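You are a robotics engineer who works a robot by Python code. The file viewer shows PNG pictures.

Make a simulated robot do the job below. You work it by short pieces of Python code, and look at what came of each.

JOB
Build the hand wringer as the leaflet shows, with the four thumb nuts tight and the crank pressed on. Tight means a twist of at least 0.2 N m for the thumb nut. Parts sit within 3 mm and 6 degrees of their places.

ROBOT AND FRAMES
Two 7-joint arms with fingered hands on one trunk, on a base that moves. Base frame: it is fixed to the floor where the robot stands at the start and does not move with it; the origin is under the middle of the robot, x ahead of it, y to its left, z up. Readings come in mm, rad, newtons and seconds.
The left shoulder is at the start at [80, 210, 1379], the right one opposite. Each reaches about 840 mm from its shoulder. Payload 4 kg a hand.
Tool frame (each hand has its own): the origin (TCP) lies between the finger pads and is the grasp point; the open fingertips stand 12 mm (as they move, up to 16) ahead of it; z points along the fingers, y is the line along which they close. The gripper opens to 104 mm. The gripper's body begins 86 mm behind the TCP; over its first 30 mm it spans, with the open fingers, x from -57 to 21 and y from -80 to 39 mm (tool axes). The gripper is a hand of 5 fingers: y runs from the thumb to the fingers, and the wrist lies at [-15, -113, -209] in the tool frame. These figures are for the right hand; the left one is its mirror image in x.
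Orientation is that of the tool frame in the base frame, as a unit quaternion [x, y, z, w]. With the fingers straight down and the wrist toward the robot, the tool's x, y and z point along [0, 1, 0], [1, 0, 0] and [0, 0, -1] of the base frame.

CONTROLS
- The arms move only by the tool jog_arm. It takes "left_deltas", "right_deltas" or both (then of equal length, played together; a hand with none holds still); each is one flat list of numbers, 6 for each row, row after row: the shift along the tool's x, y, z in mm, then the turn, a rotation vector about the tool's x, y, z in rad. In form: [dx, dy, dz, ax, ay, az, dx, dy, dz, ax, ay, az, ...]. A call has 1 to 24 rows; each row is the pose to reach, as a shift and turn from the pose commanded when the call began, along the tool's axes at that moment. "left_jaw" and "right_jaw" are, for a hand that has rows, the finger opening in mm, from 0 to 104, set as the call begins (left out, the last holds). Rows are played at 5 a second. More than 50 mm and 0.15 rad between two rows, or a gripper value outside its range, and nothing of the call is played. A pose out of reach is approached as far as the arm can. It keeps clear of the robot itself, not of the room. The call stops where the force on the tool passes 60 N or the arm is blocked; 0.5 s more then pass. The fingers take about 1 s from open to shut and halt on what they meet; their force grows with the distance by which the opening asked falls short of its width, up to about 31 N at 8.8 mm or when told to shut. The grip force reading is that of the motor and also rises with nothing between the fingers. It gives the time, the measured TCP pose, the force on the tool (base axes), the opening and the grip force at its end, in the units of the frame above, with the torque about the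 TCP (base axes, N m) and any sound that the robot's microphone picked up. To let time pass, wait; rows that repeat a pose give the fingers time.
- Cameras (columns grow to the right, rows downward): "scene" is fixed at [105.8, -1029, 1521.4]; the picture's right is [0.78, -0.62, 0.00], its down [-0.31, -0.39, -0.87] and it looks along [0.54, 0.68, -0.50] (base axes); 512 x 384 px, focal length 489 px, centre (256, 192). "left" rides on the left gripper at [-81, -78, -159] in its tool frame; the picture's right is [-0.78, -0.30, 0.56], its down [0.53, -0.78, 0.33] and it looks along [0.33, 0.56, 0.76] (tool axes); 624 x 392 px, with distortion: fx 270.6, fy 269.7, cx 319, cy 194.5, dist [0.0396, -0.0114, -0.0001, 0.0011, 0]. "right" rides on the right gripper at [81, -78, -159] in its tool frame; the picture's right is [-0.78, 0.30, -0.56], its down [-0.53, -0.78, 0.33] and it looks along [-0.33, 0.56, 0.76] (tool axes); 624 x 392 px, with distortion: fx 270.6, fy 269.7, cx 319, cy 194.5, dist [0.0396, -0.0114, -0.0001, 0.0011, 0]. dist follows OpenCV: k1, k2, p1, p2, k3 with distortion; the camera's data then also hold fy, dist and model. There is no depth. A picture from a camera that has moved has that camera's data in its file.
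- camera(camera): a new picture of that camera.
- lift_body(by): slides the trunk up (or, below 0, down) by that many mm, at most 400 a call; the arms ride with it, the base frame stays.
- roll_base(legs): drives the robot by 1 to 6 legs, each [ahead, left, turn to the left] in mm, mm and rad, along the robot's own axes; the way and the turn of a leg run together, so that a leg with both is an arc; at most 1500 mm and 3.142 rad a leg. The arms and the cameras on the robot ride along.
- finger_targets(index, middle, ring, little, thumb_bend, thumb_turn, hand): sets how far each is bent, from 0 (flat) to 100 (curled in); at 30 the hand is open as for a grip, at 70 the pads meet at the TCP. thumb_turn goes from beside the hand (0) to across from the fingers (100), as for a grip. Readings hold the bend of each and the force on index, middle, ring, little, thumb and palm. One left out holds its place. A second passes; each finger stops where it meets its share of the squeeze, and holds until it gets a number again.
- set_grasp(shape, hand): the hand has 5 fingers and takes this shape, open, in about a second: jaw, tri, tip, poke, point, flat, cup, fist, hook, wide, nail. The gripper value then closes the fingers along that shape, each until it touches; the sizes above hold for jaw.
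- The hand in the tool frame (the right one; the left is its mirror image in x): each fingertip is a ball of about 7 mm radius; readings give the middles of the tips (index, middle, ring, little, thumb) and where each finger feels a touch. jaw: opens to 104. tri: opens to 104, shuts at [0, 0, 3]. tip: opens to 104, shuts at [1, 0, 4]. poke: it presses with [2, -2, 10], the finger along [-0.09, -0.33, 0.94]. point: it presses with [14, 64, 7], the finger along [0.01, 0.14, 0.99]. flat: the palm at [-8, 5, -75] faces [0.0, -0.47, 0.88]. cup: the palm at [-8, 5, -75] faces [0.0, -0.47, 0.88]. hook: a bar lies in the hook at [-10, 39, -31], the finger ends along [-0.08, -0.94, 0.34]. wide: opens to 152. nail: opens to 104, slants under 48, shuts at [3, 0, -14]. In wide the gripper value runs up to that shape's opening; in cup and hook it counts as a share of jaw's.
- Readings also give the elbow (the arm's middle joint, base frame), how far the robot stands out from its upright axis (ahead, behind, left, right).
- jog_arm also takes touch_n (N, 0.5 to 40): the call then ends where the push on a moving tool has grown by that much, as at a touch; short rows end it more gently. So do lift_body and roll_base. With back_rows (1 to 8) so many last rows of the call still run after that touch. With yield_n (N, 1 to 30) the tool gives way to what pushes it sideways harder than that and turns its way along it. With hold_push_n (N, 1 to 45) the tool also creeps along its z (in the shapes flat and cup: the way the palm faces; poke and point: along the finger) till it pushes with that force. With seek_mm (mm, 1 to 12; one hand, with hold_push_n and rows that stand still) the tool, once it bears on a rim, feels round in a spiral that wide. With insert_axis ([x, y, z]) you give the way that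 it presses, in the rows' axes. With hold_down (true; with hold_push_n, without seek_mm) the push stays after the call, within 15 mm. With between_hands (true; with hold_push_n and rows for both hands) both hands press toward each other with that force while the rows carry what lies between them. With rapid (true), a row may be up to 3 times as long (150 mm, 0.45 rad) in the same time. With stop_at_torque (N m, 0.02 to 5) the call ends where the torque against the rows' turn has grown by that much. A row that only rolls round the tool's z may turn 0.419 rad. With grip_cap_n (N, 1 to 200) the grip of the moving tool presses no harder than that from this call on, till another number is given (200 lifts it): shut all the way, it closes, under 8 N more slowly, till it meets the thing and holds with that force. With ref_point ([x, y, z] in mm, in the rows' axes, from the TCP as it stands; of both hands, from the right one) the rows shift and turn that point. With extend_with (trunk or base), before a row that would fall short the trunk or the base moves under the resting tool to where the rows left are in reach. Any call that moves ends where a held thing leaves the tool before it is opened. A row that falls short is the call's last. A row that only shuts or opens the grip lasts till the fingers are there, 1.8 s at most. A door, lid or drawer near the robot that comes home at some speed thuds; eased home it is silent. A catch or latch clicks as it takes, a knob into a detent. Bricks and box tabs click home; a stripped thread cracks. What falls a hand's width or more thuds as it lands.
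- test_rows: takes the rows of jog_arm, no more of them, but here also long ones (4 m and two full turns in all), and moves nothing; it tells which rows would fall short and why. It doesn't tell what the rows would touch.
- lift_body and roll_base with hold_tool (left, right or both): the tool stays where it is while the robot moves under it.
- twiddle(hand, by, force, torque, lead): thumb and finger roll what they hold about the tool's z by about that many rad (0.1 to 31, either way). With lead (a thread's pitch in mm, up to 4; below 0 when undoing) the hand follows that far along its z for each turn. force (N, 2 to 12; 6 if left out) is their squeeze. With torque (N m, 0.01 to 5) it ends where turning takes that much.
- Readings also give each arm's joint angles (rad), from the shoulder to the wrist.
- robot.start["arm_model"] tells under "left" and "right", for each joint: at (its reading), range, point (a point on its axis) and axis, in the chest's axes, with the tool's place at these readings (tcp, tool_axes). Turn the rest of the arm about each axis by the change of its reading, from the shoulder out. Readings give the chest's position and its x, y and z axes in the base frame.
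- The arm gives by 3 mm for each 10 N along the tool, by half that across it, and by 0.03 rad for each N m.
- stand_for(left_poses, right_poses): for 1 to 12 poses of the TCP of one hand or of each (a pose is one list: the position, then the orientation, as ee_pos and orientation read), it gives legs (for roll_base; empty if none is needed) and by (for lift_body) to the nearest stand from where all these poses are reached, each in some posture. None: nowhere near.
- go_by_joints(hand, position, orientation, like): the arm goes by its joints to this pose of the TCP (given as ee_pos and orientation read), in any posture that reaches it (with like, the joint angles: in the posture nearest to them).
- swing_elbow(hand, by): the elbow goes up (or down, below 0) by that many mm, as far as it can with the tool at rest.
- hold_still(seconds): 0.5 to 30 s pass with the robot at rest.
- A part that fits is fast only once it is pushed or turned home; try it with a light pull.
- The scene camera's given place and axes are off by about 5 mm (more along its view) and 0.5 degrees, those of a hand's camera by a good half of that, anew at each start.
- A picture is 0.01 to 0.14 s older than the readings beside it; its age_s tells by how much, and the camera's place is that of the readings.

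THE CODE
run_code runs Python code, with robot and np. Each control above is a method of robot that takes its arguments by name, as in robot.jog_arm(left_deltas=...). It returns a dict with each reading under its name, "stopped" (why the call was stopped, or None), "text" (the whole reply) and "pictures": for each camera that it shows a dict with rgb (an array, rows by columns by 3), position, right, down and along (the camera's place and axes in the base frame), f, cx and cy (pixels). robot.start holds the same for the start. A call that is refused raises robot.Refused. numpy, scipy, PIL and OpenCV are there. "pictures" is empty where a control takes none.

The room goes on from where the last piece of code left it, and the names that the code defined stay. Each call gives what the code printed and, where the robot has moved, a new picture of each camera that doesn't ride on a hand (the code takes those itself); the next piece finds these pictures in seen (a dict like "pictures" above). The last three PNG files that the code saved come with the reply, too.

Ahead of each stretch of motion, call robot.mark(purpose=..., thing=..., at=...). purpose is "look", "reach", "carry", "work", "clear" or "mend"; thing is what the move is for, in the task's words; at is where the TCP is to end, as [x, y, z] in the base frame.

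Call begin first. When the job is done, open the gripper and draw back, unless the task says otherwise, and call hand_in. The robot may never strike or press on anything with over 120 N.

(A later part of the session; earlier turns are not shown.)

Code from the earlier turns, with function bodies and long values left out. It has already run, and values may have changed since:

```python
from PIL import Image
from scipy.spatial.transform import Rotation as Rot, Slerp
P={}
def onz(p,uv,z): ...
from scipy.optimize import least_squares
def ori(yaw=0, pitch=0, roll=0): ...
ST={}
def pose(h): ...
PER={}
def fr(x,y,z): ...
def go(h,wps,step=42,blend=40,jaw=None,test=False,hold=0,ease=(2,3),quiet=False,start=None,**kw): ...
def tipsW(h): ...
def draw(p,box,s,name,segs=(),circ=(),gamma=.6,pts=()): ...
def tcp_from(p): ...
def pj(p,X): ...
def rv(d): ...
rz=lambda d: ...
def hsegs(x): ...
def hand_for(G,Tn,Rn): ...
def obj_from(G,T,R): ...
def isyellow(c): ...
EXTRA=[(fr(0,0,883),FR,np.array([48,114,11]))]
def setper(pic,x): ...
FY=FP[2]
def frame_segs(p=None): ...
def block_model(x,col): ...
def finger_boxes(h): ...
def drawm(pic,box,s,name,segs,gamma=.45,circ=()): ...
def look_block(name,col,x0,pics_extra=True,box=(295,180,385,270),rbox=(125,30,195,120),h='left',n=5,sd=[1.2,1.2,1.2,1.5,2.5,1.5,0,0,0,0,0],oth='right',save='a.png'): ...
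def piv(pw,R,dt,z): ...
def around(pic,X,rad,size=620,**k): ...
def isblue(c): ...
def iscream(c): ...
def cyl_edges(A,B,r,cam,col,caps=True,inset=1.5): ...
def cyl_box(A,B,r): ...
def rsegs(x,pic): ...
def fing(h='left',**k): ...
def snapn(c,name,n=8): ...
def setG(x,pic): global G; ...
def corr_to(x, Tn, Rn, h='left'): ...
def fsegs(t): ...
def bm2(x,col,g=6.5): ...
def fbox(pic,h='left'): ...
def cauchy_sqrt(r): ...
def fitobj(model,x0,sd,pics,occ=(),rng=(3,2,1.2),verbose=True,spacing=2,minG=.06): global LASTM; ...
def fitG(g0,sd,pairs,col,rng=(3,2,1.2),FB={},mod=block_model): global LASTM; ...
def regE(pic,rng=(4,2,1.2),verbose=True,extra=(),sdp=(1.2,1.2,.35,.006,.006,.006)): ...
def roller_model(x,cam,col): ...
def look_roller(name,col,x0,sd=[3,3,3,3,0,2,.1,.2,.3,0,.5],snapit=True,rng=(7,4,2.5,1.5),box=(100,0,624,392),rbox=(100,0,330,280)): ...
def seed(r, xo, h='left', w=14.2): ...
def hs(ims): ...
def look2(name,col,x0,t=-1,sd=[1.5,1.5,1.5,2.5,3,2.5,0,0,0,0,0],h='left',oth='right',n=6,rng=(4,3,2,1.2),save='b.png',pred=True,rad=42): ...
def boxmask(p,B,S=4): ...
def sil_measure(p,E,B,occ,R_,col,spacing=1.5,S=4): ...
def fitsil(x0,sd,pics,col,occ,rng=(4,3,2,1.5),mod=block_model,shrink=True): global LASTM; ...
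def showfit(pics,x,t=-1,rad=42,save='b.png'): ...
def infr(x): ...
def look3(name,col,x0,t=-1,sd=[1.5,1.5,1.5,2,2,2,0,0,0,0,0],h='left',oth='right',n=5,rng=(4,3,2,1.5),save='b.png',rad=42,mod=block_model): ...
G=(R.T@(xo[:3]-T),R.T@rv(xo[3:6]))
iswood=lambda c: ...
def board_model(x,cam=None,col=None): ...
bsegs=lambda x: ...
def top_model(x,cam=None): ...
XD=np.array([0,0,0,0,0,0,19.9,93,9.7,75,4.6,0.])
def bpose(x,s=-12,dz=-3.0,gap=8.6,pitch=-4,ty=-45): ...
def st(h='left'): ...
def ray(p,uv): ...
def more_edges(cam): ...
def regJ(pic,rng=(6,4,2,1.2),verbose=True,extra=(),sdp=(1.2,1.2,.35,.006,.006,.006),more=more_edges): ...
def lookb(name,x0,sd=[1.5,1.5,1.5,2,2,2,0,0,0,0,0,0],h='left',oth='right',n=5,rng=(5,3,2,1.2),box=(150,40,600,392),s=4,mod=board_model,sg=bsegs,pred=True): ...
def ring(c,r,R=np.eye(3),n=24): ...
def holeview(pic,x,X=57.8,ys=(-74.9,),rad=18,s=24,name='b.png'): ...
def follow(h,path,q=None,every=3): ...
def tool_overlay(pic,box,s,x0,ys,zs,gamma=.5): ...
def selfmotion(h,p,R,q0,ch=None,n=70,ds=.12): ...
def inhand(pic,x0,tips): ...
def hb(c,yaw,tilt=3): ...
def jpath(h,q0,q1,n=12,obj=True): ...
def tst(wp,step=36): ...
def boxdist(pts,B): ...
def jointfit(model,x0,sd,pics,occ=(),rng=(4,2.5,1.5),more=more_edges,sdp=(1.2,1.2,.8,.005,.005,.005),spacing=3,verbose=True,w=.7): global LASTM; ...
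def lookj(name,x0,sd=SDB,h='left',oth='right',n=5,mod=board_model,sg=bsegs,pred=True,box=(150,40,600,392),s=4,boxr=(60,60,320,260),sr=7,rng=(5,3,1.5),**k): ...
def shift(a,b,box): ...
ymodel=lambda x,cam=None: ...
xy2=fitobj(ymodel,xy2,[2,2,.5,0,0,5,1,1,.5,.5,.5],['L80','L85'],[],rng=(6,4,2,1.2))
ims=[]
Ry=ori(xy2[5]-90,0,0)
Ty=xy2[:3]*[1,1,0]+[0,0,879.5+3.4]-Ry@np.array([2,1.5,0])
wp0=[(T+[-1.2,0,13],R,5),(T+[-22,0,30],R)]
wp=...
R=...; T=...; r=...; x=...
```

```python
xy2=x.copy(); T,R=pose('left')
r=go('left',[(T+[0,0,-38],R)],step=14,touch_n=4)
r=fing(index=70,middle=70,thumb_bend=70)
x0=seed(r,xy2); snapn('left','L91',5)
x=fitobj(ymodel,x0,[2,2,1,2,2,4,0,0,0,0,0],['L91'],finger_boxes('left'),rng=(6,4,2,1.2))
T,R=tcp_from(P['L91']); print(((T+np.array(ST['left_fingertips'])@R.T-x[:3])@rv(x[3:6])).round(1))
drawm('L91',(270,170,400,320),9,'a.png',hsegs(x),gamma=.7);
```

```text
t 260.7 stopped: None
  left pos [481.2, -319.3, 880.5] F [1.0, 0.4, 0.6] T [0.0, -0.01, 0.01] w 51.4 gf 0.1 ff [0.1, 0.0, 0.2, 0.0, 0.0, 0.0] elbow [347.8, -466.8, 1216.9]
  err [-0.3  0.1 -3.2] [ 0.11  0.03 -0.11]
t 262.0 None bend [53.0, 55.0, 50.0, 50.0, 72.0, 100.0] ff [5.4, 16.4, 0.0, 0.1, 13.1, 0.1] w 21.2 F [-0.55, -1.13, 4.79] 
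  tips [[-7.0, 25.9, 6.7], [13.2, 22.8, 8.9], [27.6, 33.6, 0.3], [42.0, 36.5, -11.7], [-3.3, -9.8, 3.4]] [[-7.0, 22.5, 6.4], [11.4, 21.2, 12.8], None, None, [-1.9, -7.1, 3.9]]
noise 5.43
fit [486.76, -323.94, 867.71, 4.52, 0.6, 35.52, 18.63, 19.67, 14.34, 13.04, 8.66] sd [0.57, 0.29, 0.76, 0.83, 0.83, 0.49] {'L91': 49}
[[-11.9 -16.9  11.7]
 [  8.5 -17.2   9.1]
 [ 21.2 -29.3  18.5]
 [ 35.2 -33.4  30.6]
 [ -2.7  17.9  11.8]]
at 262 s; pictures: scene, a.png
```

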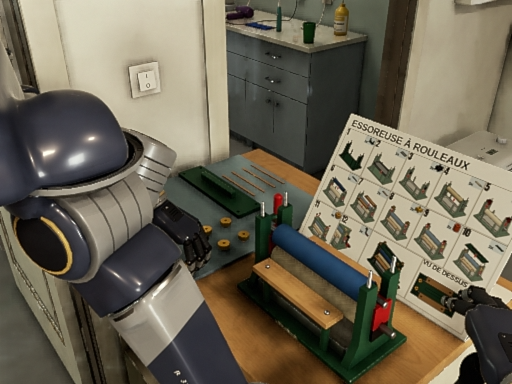

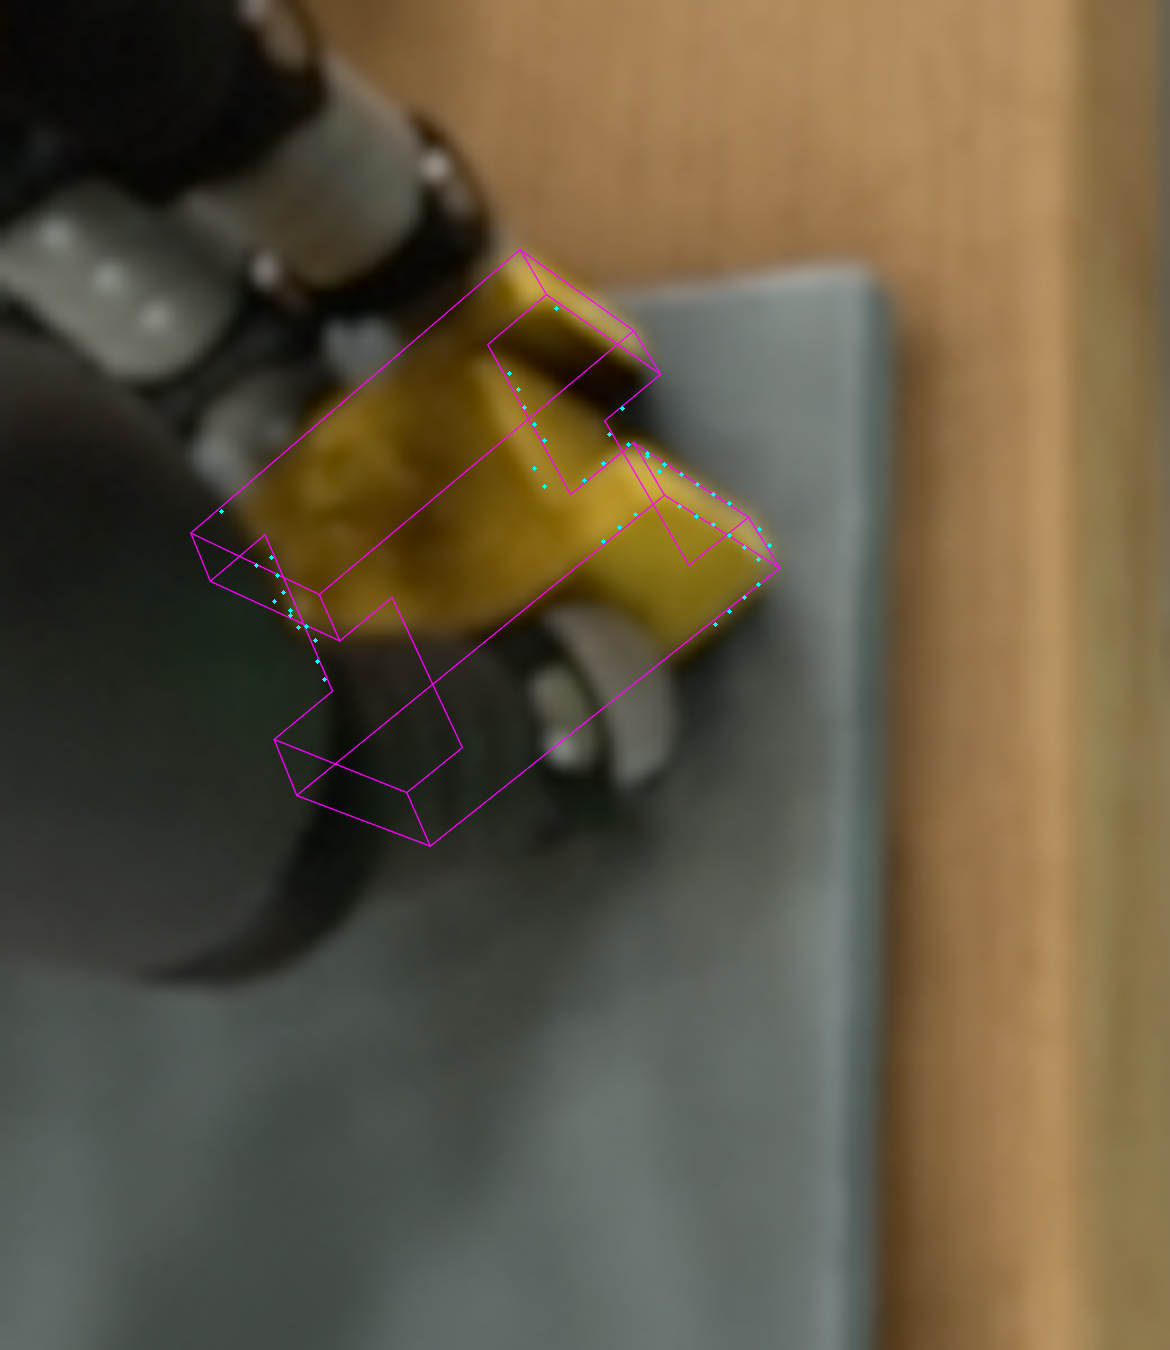

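```python
setG(x,'L91'); T,R=pose('left')
robot.mark(purpose='carry',thing='yellow block',at=fr(0,-124.9,1018).tolist())
r=go('left',[(T+[0,0,45],R)],step=16,ease=(3,2)); 
snapn('left','L92',5); st()
To,Ro=obj_from(G,*tcp_from(P['L92'])); x0=x.copy(); x0[:3]=To; x0[3:6]=np.degrees(Rot.from_matrix(Ro).as_rotvec())
def handboxes(h):
    T,R=pose(h); m=1 if h=='left' else -1; ft=np.array(ST[h+'_fingertips']); th=ft[4]
    return finger_boxes(h)+[(T+R@np.array([m*2,-35,-62]),R,np.array([13,17,28]))]
x=fitobj(ymodel,x0,[2,2,2,4,4,4,0,0,0,0,0],['L92'],[finger_boxes('left')[4],handboxes('left')[5]],rng=(6,4,2,1.2),spacing=1.5)
T,R=tcp_from(P['L92']); print(((T+np.array(ST['left_fingertips'])@R.T-x[:3])@rv(x[3:6])).round(1))
print(((T+np.array([t for t in ST['left_touch'] if t])@R.T-x[:3])@rv(x[3:6])).round(1))
drawm('L92',(270,170,400,320),9,'a.png',hsegs(x),gamma=.6);
```

```text
t 263.7 stopped: None
  left pos [481.4, -319.9, 926.0] F [0.9, -0.3, -0.5] T [-0.01, -0.02, -0.02] w 21.6 gf 8.5 ff [4.2, 3.8, 0.1, 0.0, 8.0, 0.0] elbow [338.8, -473.1, 1239.9]
  err [-0.5 -0.1 -3.8] [0.53 0.24 0.11]
263.7 [481.4, -319.9, 926.0] bend [54.0, 54.0, 50.0, 50.0, 69.0, 100.0] ff [4.2, 3.8, 0.1, 0.0, 8.0, 0.0] 
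  tips [[-6.2, 24.1, 6.3], [14.0, 23.7, 9.8], [27.6, 33.6, 0.3], [42.0, 36.5, -11.7], [2.7, -10.9, 3.8]] touch [[-7.0, 20.1, 7.0], [12.9, 20.4, 8.6], None, None, [2.7, -8.4, 4.4]] F [0.9, -0.3, -0.5]
fit [488.54, -319.06, 913.68, 6.45, -2.96, 33.68, 18.63, 19.67, 14.34, 13.04, 8.66] sd [0.83, 0.47, 1.43, 0.84, 0.88, 0.59] {'L92': 60}
[[-14.4 -17.5  10.5]
 [  5.3 -20.    5.5]
 [ 18.4 -30.6  14.9]
 [ 33.4 -34.2  26.1]
 [ -1.3  16.2   8.8]]
[[-14.8 -13.5   9.5]
 [  4.7 -16.5   6.5]
 [ -1.6  13.6   8.5]]
at 264 s; pictures: scene, a.png
```

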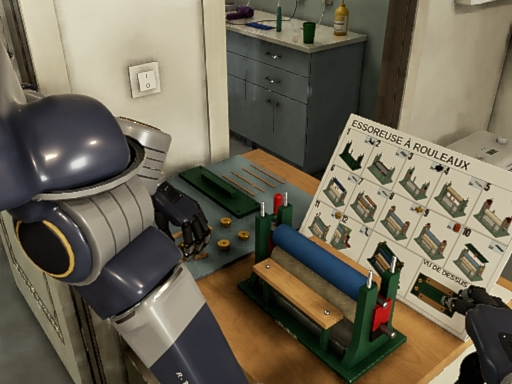

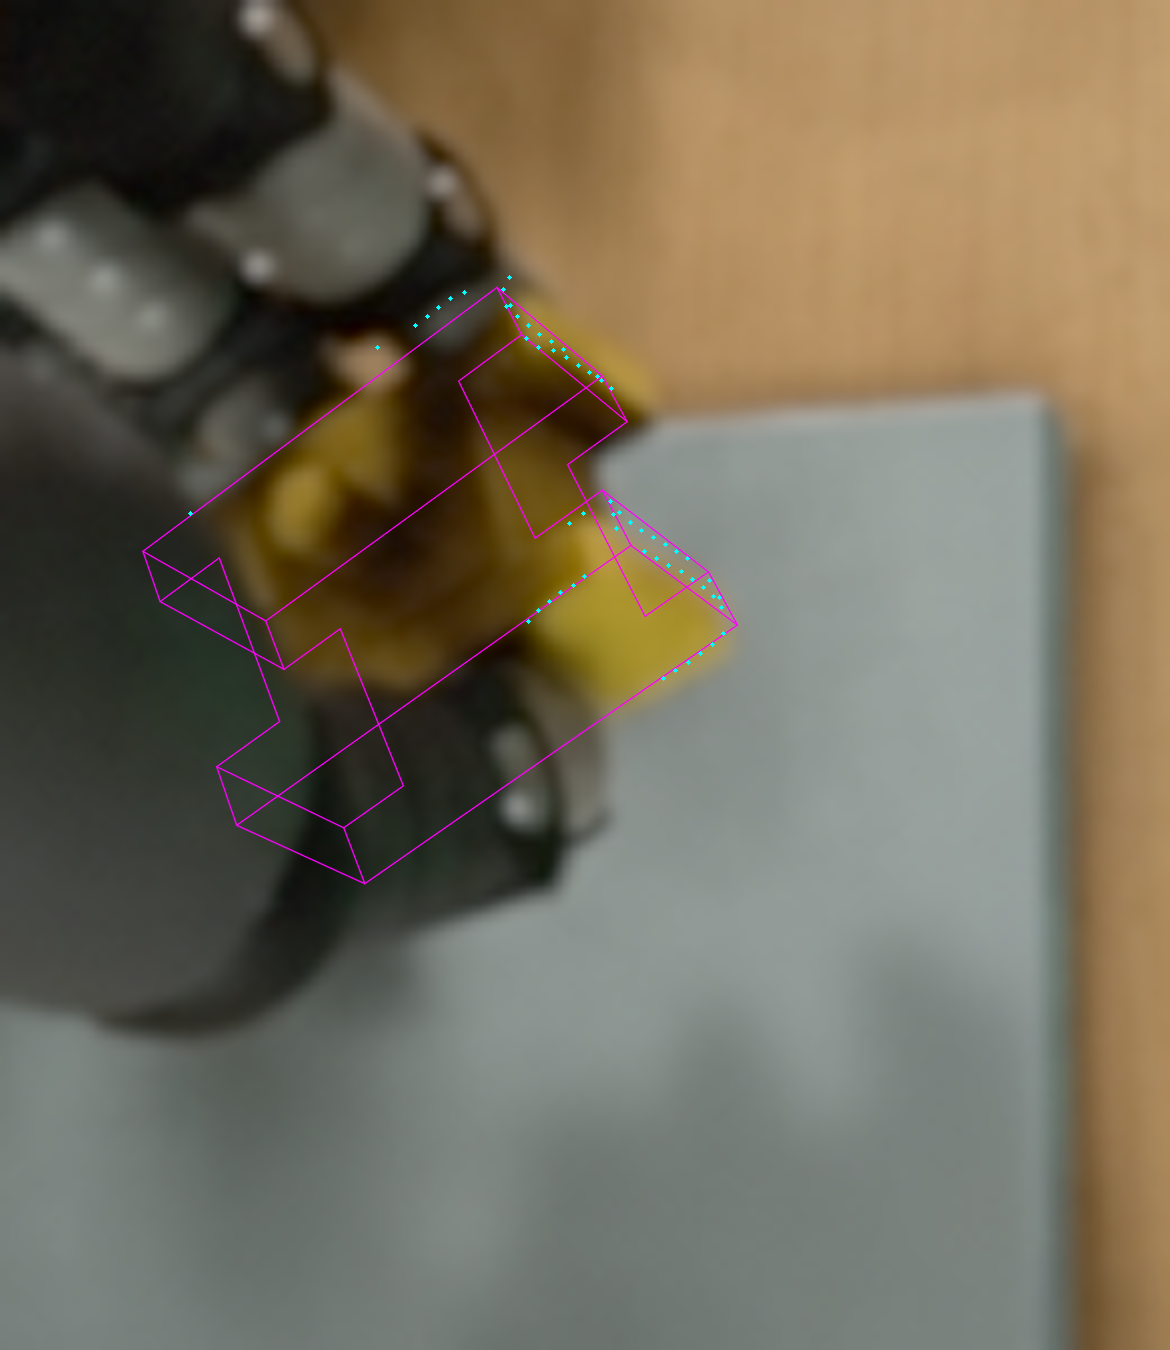

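```python
def fitpts(x0,obs,pic,h='left',sd=(3,3,3,5,5,5),touches=True):
    T,R=tcp_from(P[pic]); tc=[T+R@np.array(t) for t in ST[h+'_touch'] if t] if touches else []
    def res(z):
        Rb=rv(z[3:6]); o=[(z-x0[:6])/np.array(sd)]
        for p_,loc,uv in obs: o.append((np.ravel(pj(P[p_],z[:3]+Rb@np.array(loc,float)))-uv)/.8)
        for c in tc: o.append([(abs(((c-z[:3])@Rb)[1])-x0[8]-.2)/.6])
        return np.concatenate(o)
    s=least_squares(res,x0[:6]); x=x0.copy(); x[:6]=s.x; print('pts',x[:6].round(2),s.fun[6:].round(1)); return x
c=lambda u,v:np.array([270+u/9-.45,170+v/9-.45])
H_,a_,b_,c_,d_=xy2[6:11]
obs=[('L92',(-a_,b_,0),c(737,652)),('L92',(-a_,d_,0),c(720,598)),('L92',(-a_,-b_,0),c(652,378)),('L92',(-a_,-d_,0),c(660,418)),('L92',(-c_,-d_,0),c(597,462)),('L92',(0,0,28),c(297,505)),('L92',(-a_,d_,H_),c(590,520))]
x=fitpts(x0,obs,'L92')
T,R=tcp_from(P['L92']); print(((T+np.array(ST['left_fingertips'])@R.T-x[:3])@rv(x[3:6])).round(1))
LASTM={}; drawm('L92',(270,170,400,320),9,'a.png',hsegs(x),gamma=.5);
```

```text
pts [ 487.64 -320.26  911.78    6.59    3.24   24.86] [-0.2 -0.  -0.5 -0.8 -0.9 -0.5  0.3  1.   0.6 -0.   0.8  0.2 -0.1 -0.3
  0.1 -0.2 -0.4]
[[-11.1 -18.4  11.6]
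 [  9.1 -17.8   8.5]
 [ 22.8 -26.   19.5]
 [ 36.9 -27.   32. ]
 [ -3.4  16.9   9.9]]
at 264 s; pictures: a.png
```

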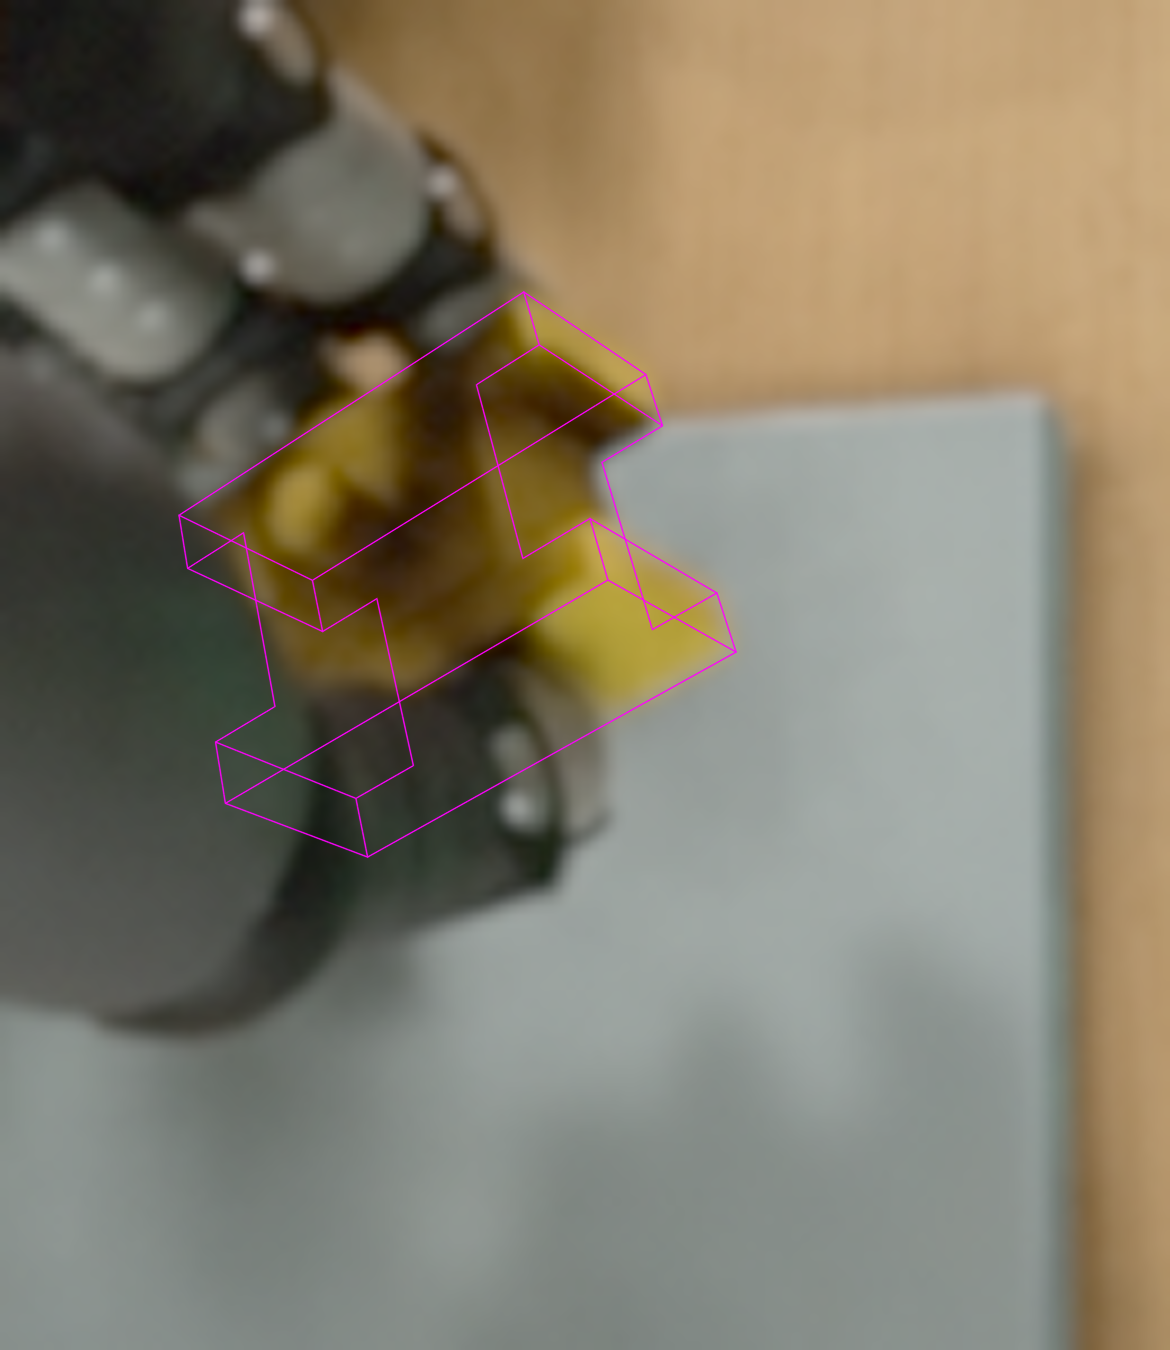

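```python
setG(x,'L92'); xyh=x.copy()
T1,R1=hand_for(G,fr(0,-124.9,1038),rz(FY)); print(T1,np.degrees(Rot.from_matrix(ori(-90,0,0).T@R1).as_rotvec()))
T,R=pose('left')
wp=[(np.array([520,-380,1075.]),ori(-70,0,0),50),(np.array([600,-520,1100.]),R1,50),(T1+[0,0,48],R1,25),(T1,R1)]
r=tst(wp,40)
if 'every row' in r['text']:
    r=go('left',wp,step=40,ease=(3,5)); st(); print(ST['left_joint angles'])
    snapn('left','L93',5); snapn('right','L93r',5)
    To,Ro=obj_from(G,*tcp_from(P['L93'])); x[:3]=To; x[3:6]=np.degrees(Rot.from_matrix(Ro).as_rotvec())
    ob=finger_boxes('left')+ymodel(x)[1]; regJ('L93',extra=ob); regJ('L93r',extra=ob)
    To,Ro=obj_from(G,*tcp_from(P['L93'])); x[:3]=To; x[3:6]=np.degrees(Rot.from_matrix(Ro).as_rotvec()); infr(x)
    LASTM={}; showfit(['L93','L93r'],x,-1,42,'a.png')
```

```text
[ 613.98687988 -692.34979699 1052.9975469 ] [-7.11215509  1.33706584 -1.47481456]
every row is in reach
t 268.1 stopped: None
  left pos [615.3, -692.4, 1053.1] F [-0.2, 0.4, 0.1] T [-0.02, 0.0, 0.01] w 21.2 gf 11.8 ff [6.4, 5.1, 0.0, 0.1, 11.5, 0.1] elbow [326.1, -480.2, 1245.0]
  err [ 1.3 -0.1  0.1] [ 0.   -0.14  0.25]
268.1 [615.3, -692.4, 1053.1] bend [52.0, 52.0, 50.0, 50.0, 73.0, 100.0] ff [6.4, 5.1, 0.0, 0.1, 11.5, 0.1] 
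  tips [[-6.7, 27.1, 7.4], [14.0, 25.7, 9.3], [27.6, 33.6, 0.3], [42.0, 36.5, -11.7], [1.6, -8.3, 3.6]] touch [[-7.5, 23.2, 7.2], [14.5, 21.5, 10.5], None, None, [0.7, -4.7, 4.0]] F [-0.2, 0.4, 0.1]
[-1.161, 1.52, 1.527, 0.852, -0.768, -1.312, -1.337]
L93 n 81 15 mad 0.41 [0.7163, -0.5444, -0.0248, 0.0018, -0.0005, -0.0003] tcp shift [-0.7  0.1 -0.4] more [np.float64(-0.2), np.float64(0.56), np.float64(-1.46), np.float64(0.02)]
L93r n 228 36 mad 0.25 [-0.1284, -0.2313, -0.0033, -0.0023, -0.0012, 0.0009] tcp shift [0.2 0.3 0.6] more [np.float64(-0.07), np.float64(0.09), np.float64(-0.51), np.float64(1.29)]
in frame [   0.6 -125.2 1037.8] [ 0.2 -0.2  0.3]
at 268 s; pictures: scene, a.png
```

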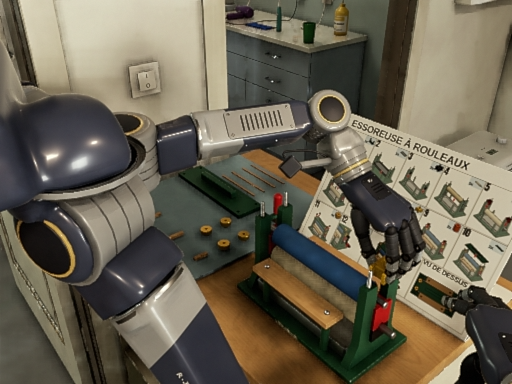

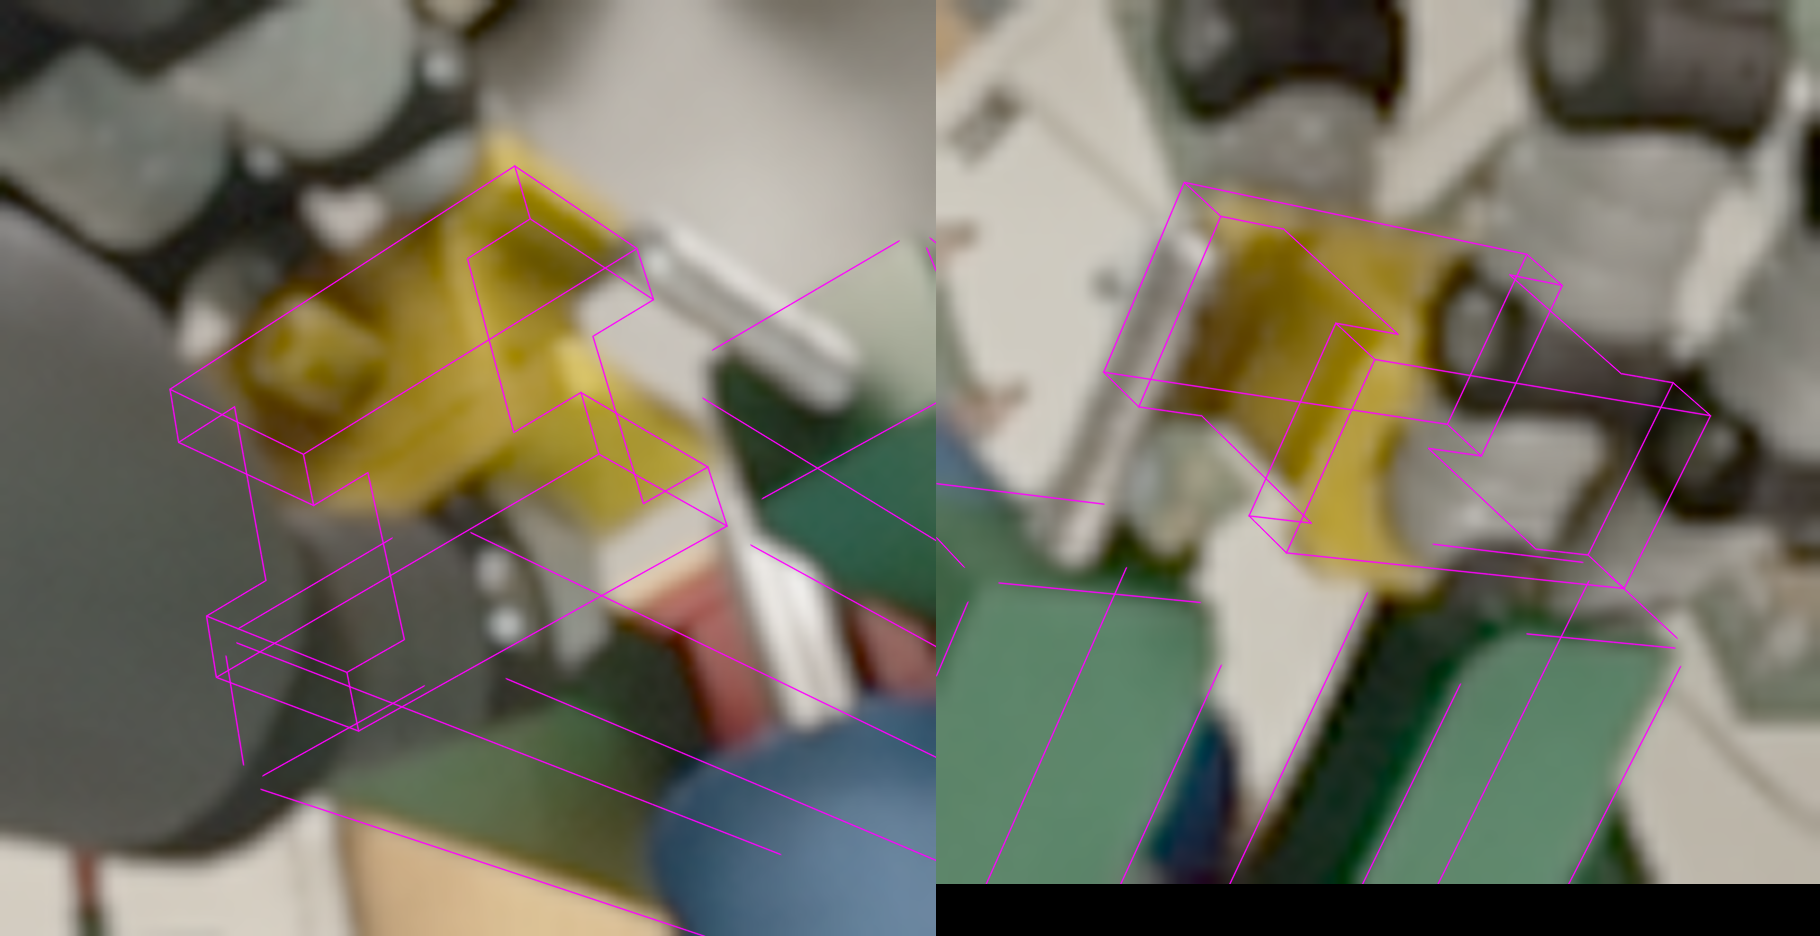

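```python
x0=x.copy(); x0[1]-=3
x=fitsil(x0,[1.5,1.5,1.5,3,3,3,0,0,0,0,0],['L93','L93r'],isyellow,finger_boxes('left')+EXTRA,rng=(4,3,2,1.5)); infr(x)
x2=fitobj(ymodel,x,[1.5,1.5,1.5,3,3,3,0,0,0,0,0],['L93','L93r'],[finger_boxes('left')[4],handboxes('left')[5]],rng=(2,1.2),spacing=1.5); infr(x2)
showfit(['L93','L93r'],x,-1,34,'a.png')
T,R=tcp_from(P['L93']); print(((T+np.array([t for t in ST['left_touch'] if t])@R.T-x[:3])@rv(x[3:6])).round(1))
```

```text
silfit [619.62, -702.17, 1037.74, 1.73, -1.06, 3.11, 18.63, 19.67, 14.34, 13.04, 8.66] bias [0.62 0.6 ] sd [0.39, 0.45, 0.44, 1.51, 1.63, 0.83, 0.25, 0.24] {'L93': 26, 'L93r': 8} cost 3.5
in frame [  -0.1 -128.3 1037.7] [ 1.7 -1.1  3.4]
fit [619.26, -701.44, 1038.23, 2.89, 0.53, 4.91, 18.63, 19.67, 14.34, 13.04, 8.66] sd [0.15, 0.22, 0.19, 0.54, 0.57, 0.42] {'L93': 87, 'L93r': 48}
in frame [  -0.5 -127.5 1038.2] [2.9 0.5 5.2]
[[-12.3 -13.7  11.2]
 [  9.7 -13.    7.8]
 [ -3.5  14.2  10.2]]
at 268 s; pictures: a.png
```

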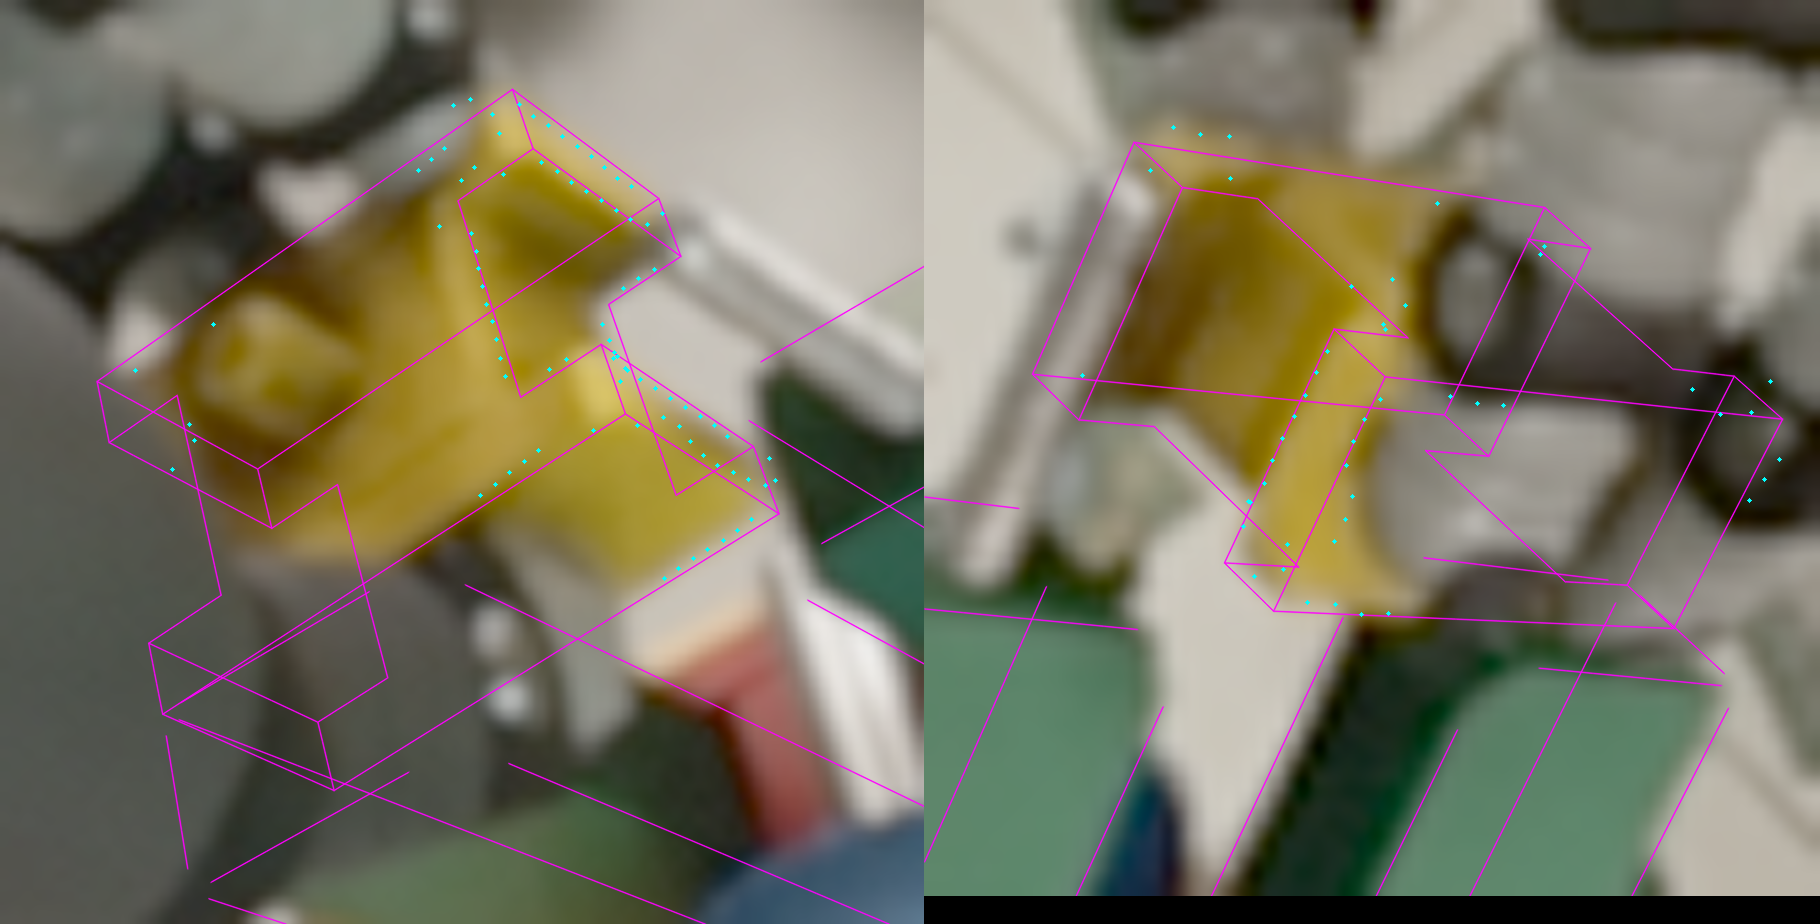

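```python
xa=x.copy(); xa[:6]=(x[:6]+x2[:6])/2; setG(xa,'L93')
Tn,Rn=corr_to(xa,fr(0,-124.6,1032),rz(FY)); print(Tn-pose('left')[0])
r=go('left',[(Tn,Rn)],step=5,touch_n=3,hold=1)
def looky(name,x0,t=-1,oth='right',h='left',n=6):
    x=np.array(x0,float); snapn(h,name,n); pics=[name]
    def pr(): To,Ro=obj_from(G,*tcp_from(P[name])); x[:3]=To; x[3:6]=np.degrees(Rot.from_matrix(Ro).as_rotvec())
    pr(); ob=finger_boxes(h)+[(x[:3]+[0,0,x[6]/2],rv(x[3:6]),np.array([22,16,x[6]/2+2]))]
    regJ(name,extra=ob)
    if oth: snapn(oth,name+'r',n); regJ(name+'r',extra=ob,verbose=False); pics.append(name+'r')
    pr(); print('pred',end=' '); infr(x); sd=[1.2,1.2,1.2,2,2,2,0,0,0,0,0]
    xs=fitsil(x,sd,pics,isyellow,finger_boxes(h)+EXTRA,rng=(3,2,1.5)); infr(xs)
    xe=fitobj(ymodel,xs,sd,pics,{p:([finger_boxes(h)[4],handboxes(h)[5]] if p==name else finger_boxes(h)) for p in pics},rng=(2,1.2),spacing=1.5); infr(xe)
    x[:6]=(xs[:6]+xe[:6])/2; showfit(pics,x,t,34,'a.png')
    T,R=tcp_from(P[name]); print('touch in block',((T+np.array([t for t in ST[h+'_touch'] if t])@R.T-x[:3])@rv(x[3:6])).round(1).tolist()); return x
x=looky('L94',xa); st()
```

```text
[ 1.15075206  4.17291163 -6.36106488]
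t 269.5 stopped: None
  left pos [616.6, -688.3, 1047.3] F [-0.2, -0.6, -0.2] T [-0.01, -0.01, 0.0] w 21.2 gf 11.5 ff [6.5, 5.3, 0.0, 0.1, 11.6, 0.0] elbow [338.2, -474.7, 1246.3]
  err [ 0.1 -0.1  0.6] [ 0.16 -0.1   0.26]
L94 n 78 16 mad 0.44 [0.9664, -0.6491, -0.0239, 0.0009, -0.0015, 0.0002] tcp shift [-1.2  0.  -0.5] more [np.float64(-0.13), np.float64(0.76), np.float64(-1.51), np.float64(0.44)]
noise 4.09
pred in frame [   0.9 -124.5 1032.1] [ 0.2 -0.1  0.2]
silfit [620.84, -698.4, 1031.84, 0.04, -0.51, 0.23, 18.63, 19.67, 14.34, 13.04, 8.66] bias [0.72 0.59] sd [0.36, 0.54, 0.53, 1.26, 1.48, 1.15, 0.25, 0.25] {'L94': 23, 'L94r': 6} cost 2.7
in frame [   1.1 -124.5 1031.8] [ 0.  -0.5  0.5]
fit [621.09, -698.77, 1032.46, 0.11, -0.67, -0.4, 18.63, 19.67, 14.34, 13.04, 8.66] sd [0.18, 0.29, 0.32, 0.6, 0.61, 0.43] {'L94': 84, 'L94r': 13}
in frame [   1.3 -124.8 1032.5] [ 0.1 -0.7 -0.1]
touch in block [[-12.4, -13.1, 11.2], [9.0, -13.6, 8.0], [-3.6, 13.9, 9.6]]
269.5 [616.6, -688.3, 1047.3] bend [52.0, 52.0, 50.0, 50.0, 73.0, 100.0] ff [6.5, 5.3, 0.0, 0.1, 11.6, 0.0] 
  tips [[-6.7, 27.1, 7.4], [14.0, 25.7, 9.3], [27.6, 33.6, 0.3], [42.0, 36.5, -11.7], [1.6, -8.3, 3.6]] touch [[-7.2, 22.7, 6.9], [14.2, 21.8, 10.3], None, None, [0.6, -4.6, 4.2]] F [-0.2, -0.6, -0.2]
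at 270 s; pictures: scene, a.png
```

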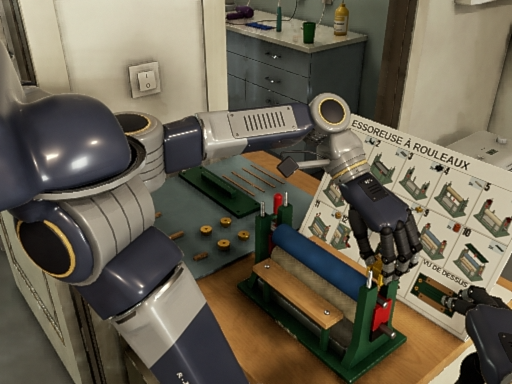

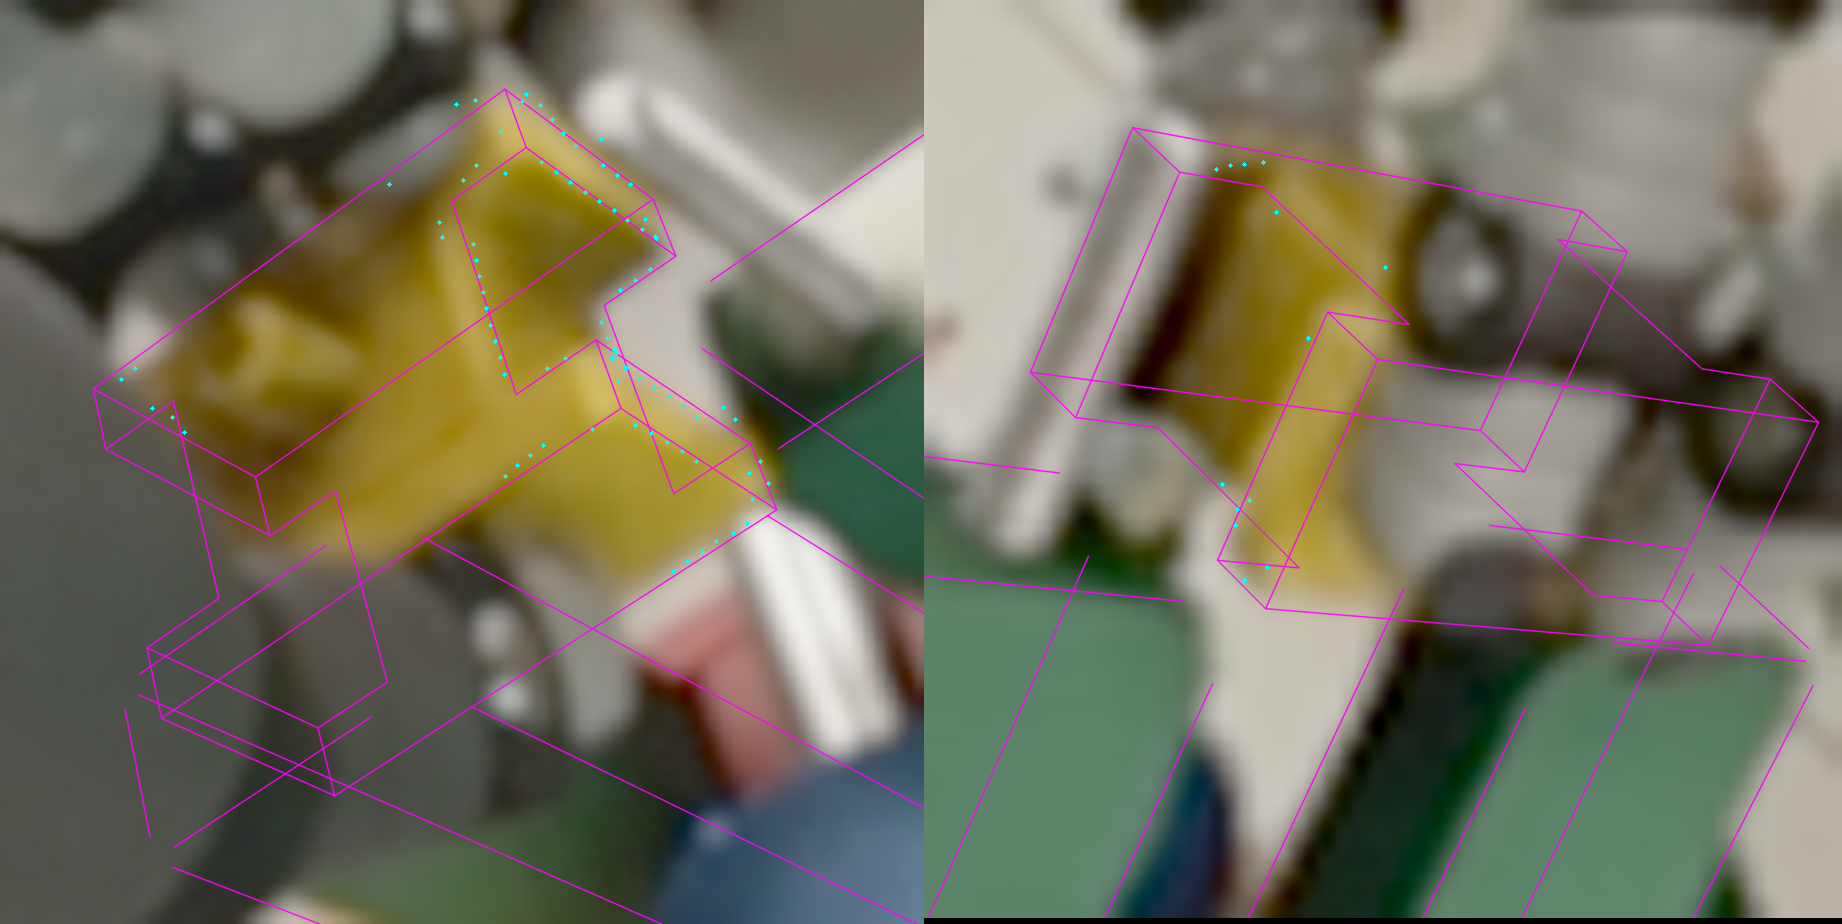

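```python
setG(x,'L94')
Tn,Rn=corr_to(x,fr(0,-124.4,1030),rz(FY)); print(Tn-pose('left')[0]); T0=pose('left')[0]
r=go('left',[(Tn,Rn,1),(Tn+[0,0,-23],Rn)],step=5,touch_n=3); print('down',(pose('left')[0]-T0).round(1)); st()
snapn('left','L95',4); snapn('right','L95r',4); setper('L95',PER['L94']); setper('L95r',PER['L94r'])
To,Ro=obj_from(G,*tcp_from(P['L95'])); xp=x.copy(); xp[:3]=To; xp[3:6]=np.degrees(Rot.from_matrix(Ro).as_rotvec()); infr(xp); LASTM={}; showfit(['L95','L95r'],xp,-1,40,'a.png')
```

```text
[-0.99005878  0.30401261 -2.12007807]
t 270.9 stopped: stopped in row 4 (left hand): the force on the tool changed by as much as was asked; the commanded pose now lies on the row's line, as far along as the tool got
  left pos [615.6, -688.0, 1040.7] F [0.7, 0.2, -0.1] T [0.01, -0.01, 0.01] w 21.7 gf 11.7 ff [6.3, 4.9, 0.1, 0.0, 11.6, 0.0] elbow [343.3, -470.8, 1241.2]
  err [-0.  -0.  18.5] [ 0.1   0.29 -0.31]
down [-1.   0.3 -6.6]
270.9 [615.6, -688.0, 1040.7] bend [51.0, 52.0, 50.0, 50.0, 73.0, 100.0] ff [6.3, 4.9, 0.1, 0.0, 11.6, 0.0] 
  tips [[-6.7, 27.1, 7.4], [14.0, 25.7, 9.3], [27.6, 33.6, 0.3], [42.0, 36.5, -11.7], [1.6, -8.3, 3.6]] touch [[-6.4, 24.6, 6.9], [14.2, 22.8, 10.7], None, None, [2.2, -5.1, 3.7]] F [0.7, 0.2, -0.1]
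noise 12.16
in frame [  -0.5 -123.9 1024.8] [ 0.   0.3 -0.2]
at 271 s; pictures: scene, a.png
```

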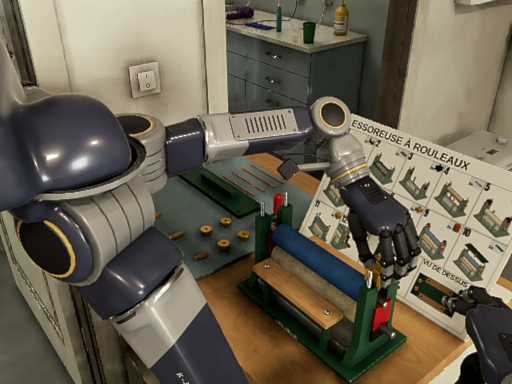

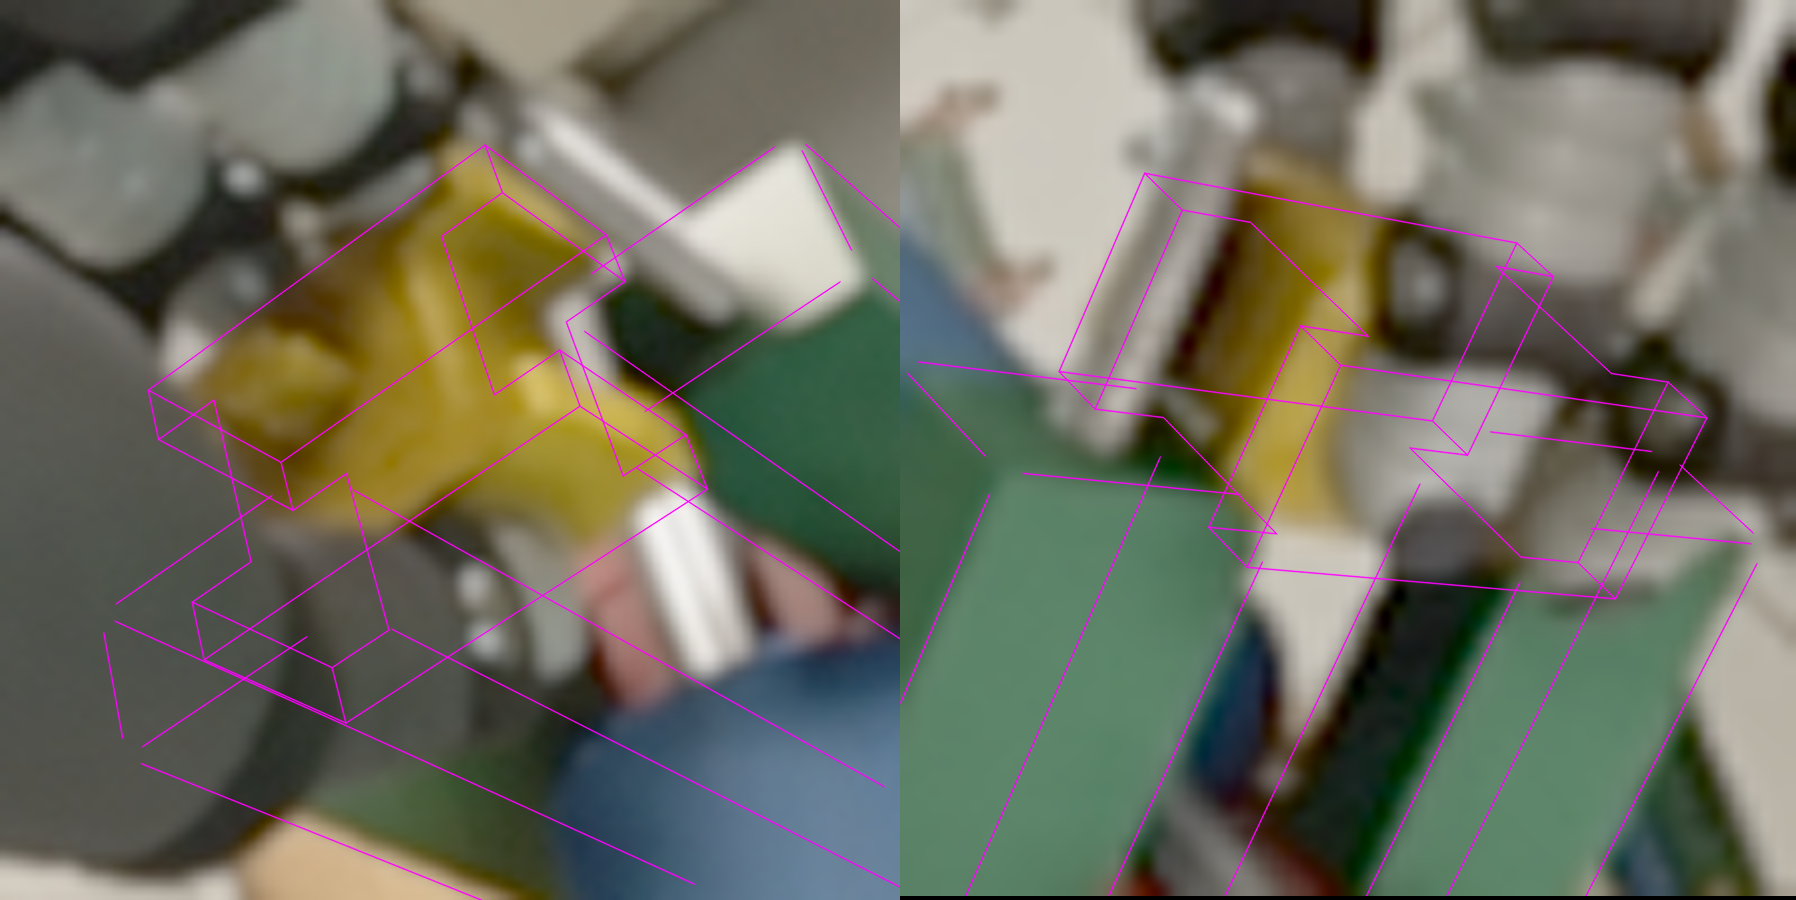

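```python
snapn('left','L96',8); snapn('right','L96r',8)
ob=finger_boxes('left')+[(xp[:3]+[0,0,10],np.eye(3),np.array([23,17,14]))]
regJ('L96',extra=ob); regJ('L96r',extra=ob)
x0=xp.copy(); x0[2]+=1.5; x0[4]+=4
sd=[1.5,1.5,2,3,5,3,0,0,0,0,0]; pics=['L96','L96r']
xs=fitsil(x0,sd,pics,isyellow,finger_boxes('left')+EXTRA,rng=(4,3,2,1.5)); infr(xs)
xe=fitobj(ymodel,xs,sd,pics,{'L96':[finger_boxes('left')[4],handboxes('left')[5]],'L96r':finger_boxes('left')[1:]},rng=(2,1.2),spacing=1.5); infr(xe)
showfit(pics,xe,-1,30,'a.png')
ims=[]
for p in pics:
    u=np.ravel(pj(P[p],xe[:3]+[-8,0,5])).round().astype(int); hh=int(26*P[p]['f']/np.linalg.norm(xe[:3]-P[p]['position'])); ims.append(draw(P[p],(u[0]-hh,u[1]-hh,u[0]+hh,u[1]+hh),900//(2*hh),None,gamma=.5))
Image.fromarray(hs(ims)).save('b.png')
```

```text
noise 6.21
L96 n 70 15 mad 0.48 [0.6186, -0.8485, -0.0213, -0.0, -0.0001, 0.0] tcp shift [-1.  -0.4  0. ] more [np.float64(-0.44), np.float64(0.7), np.float64(-1.38), np.float64(0.45)]
L96r n 219 32 mad 0.26 [-0.1532, -0.1926, -0.0029, -0.0021, -0.0013, 0.0006] tcp shift [0.1 0.3 0.5] more [np.float64(0.01), np.float64(0.14), np.float64(-0.57), np.float64(1.31)]
silfit [619.13, -697.89, 1026.73, -0.74, 2.04, 1.76, 18.63, 19.67, 14.34, 13.04, 8.66] bias [0.56 0.59] sd [0.48, 0.62, 0.61, 1.54, 2.17, 1.51, 0.28, 0.27] {'L96': 19, 'L96r': 3} cost 2.5
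in frame [  -0.6 -124.  1026.7] [-0.7  2.   2.1]
fit [618.8, -697.93, 1027.37, -2.52, 4.44, 0.53, 18.63, 19.67, 14.34, 13.04, 8.66] sd [0.17, 0.28, 0.22, 0.58, 0.65, 0.48] {'L96': 82, 'L96r': 39}
in frame [  -1.  -124.  1027.4] [-2.5  4.4  0.8]
at 271 s; pictures: a.png, b.png
```

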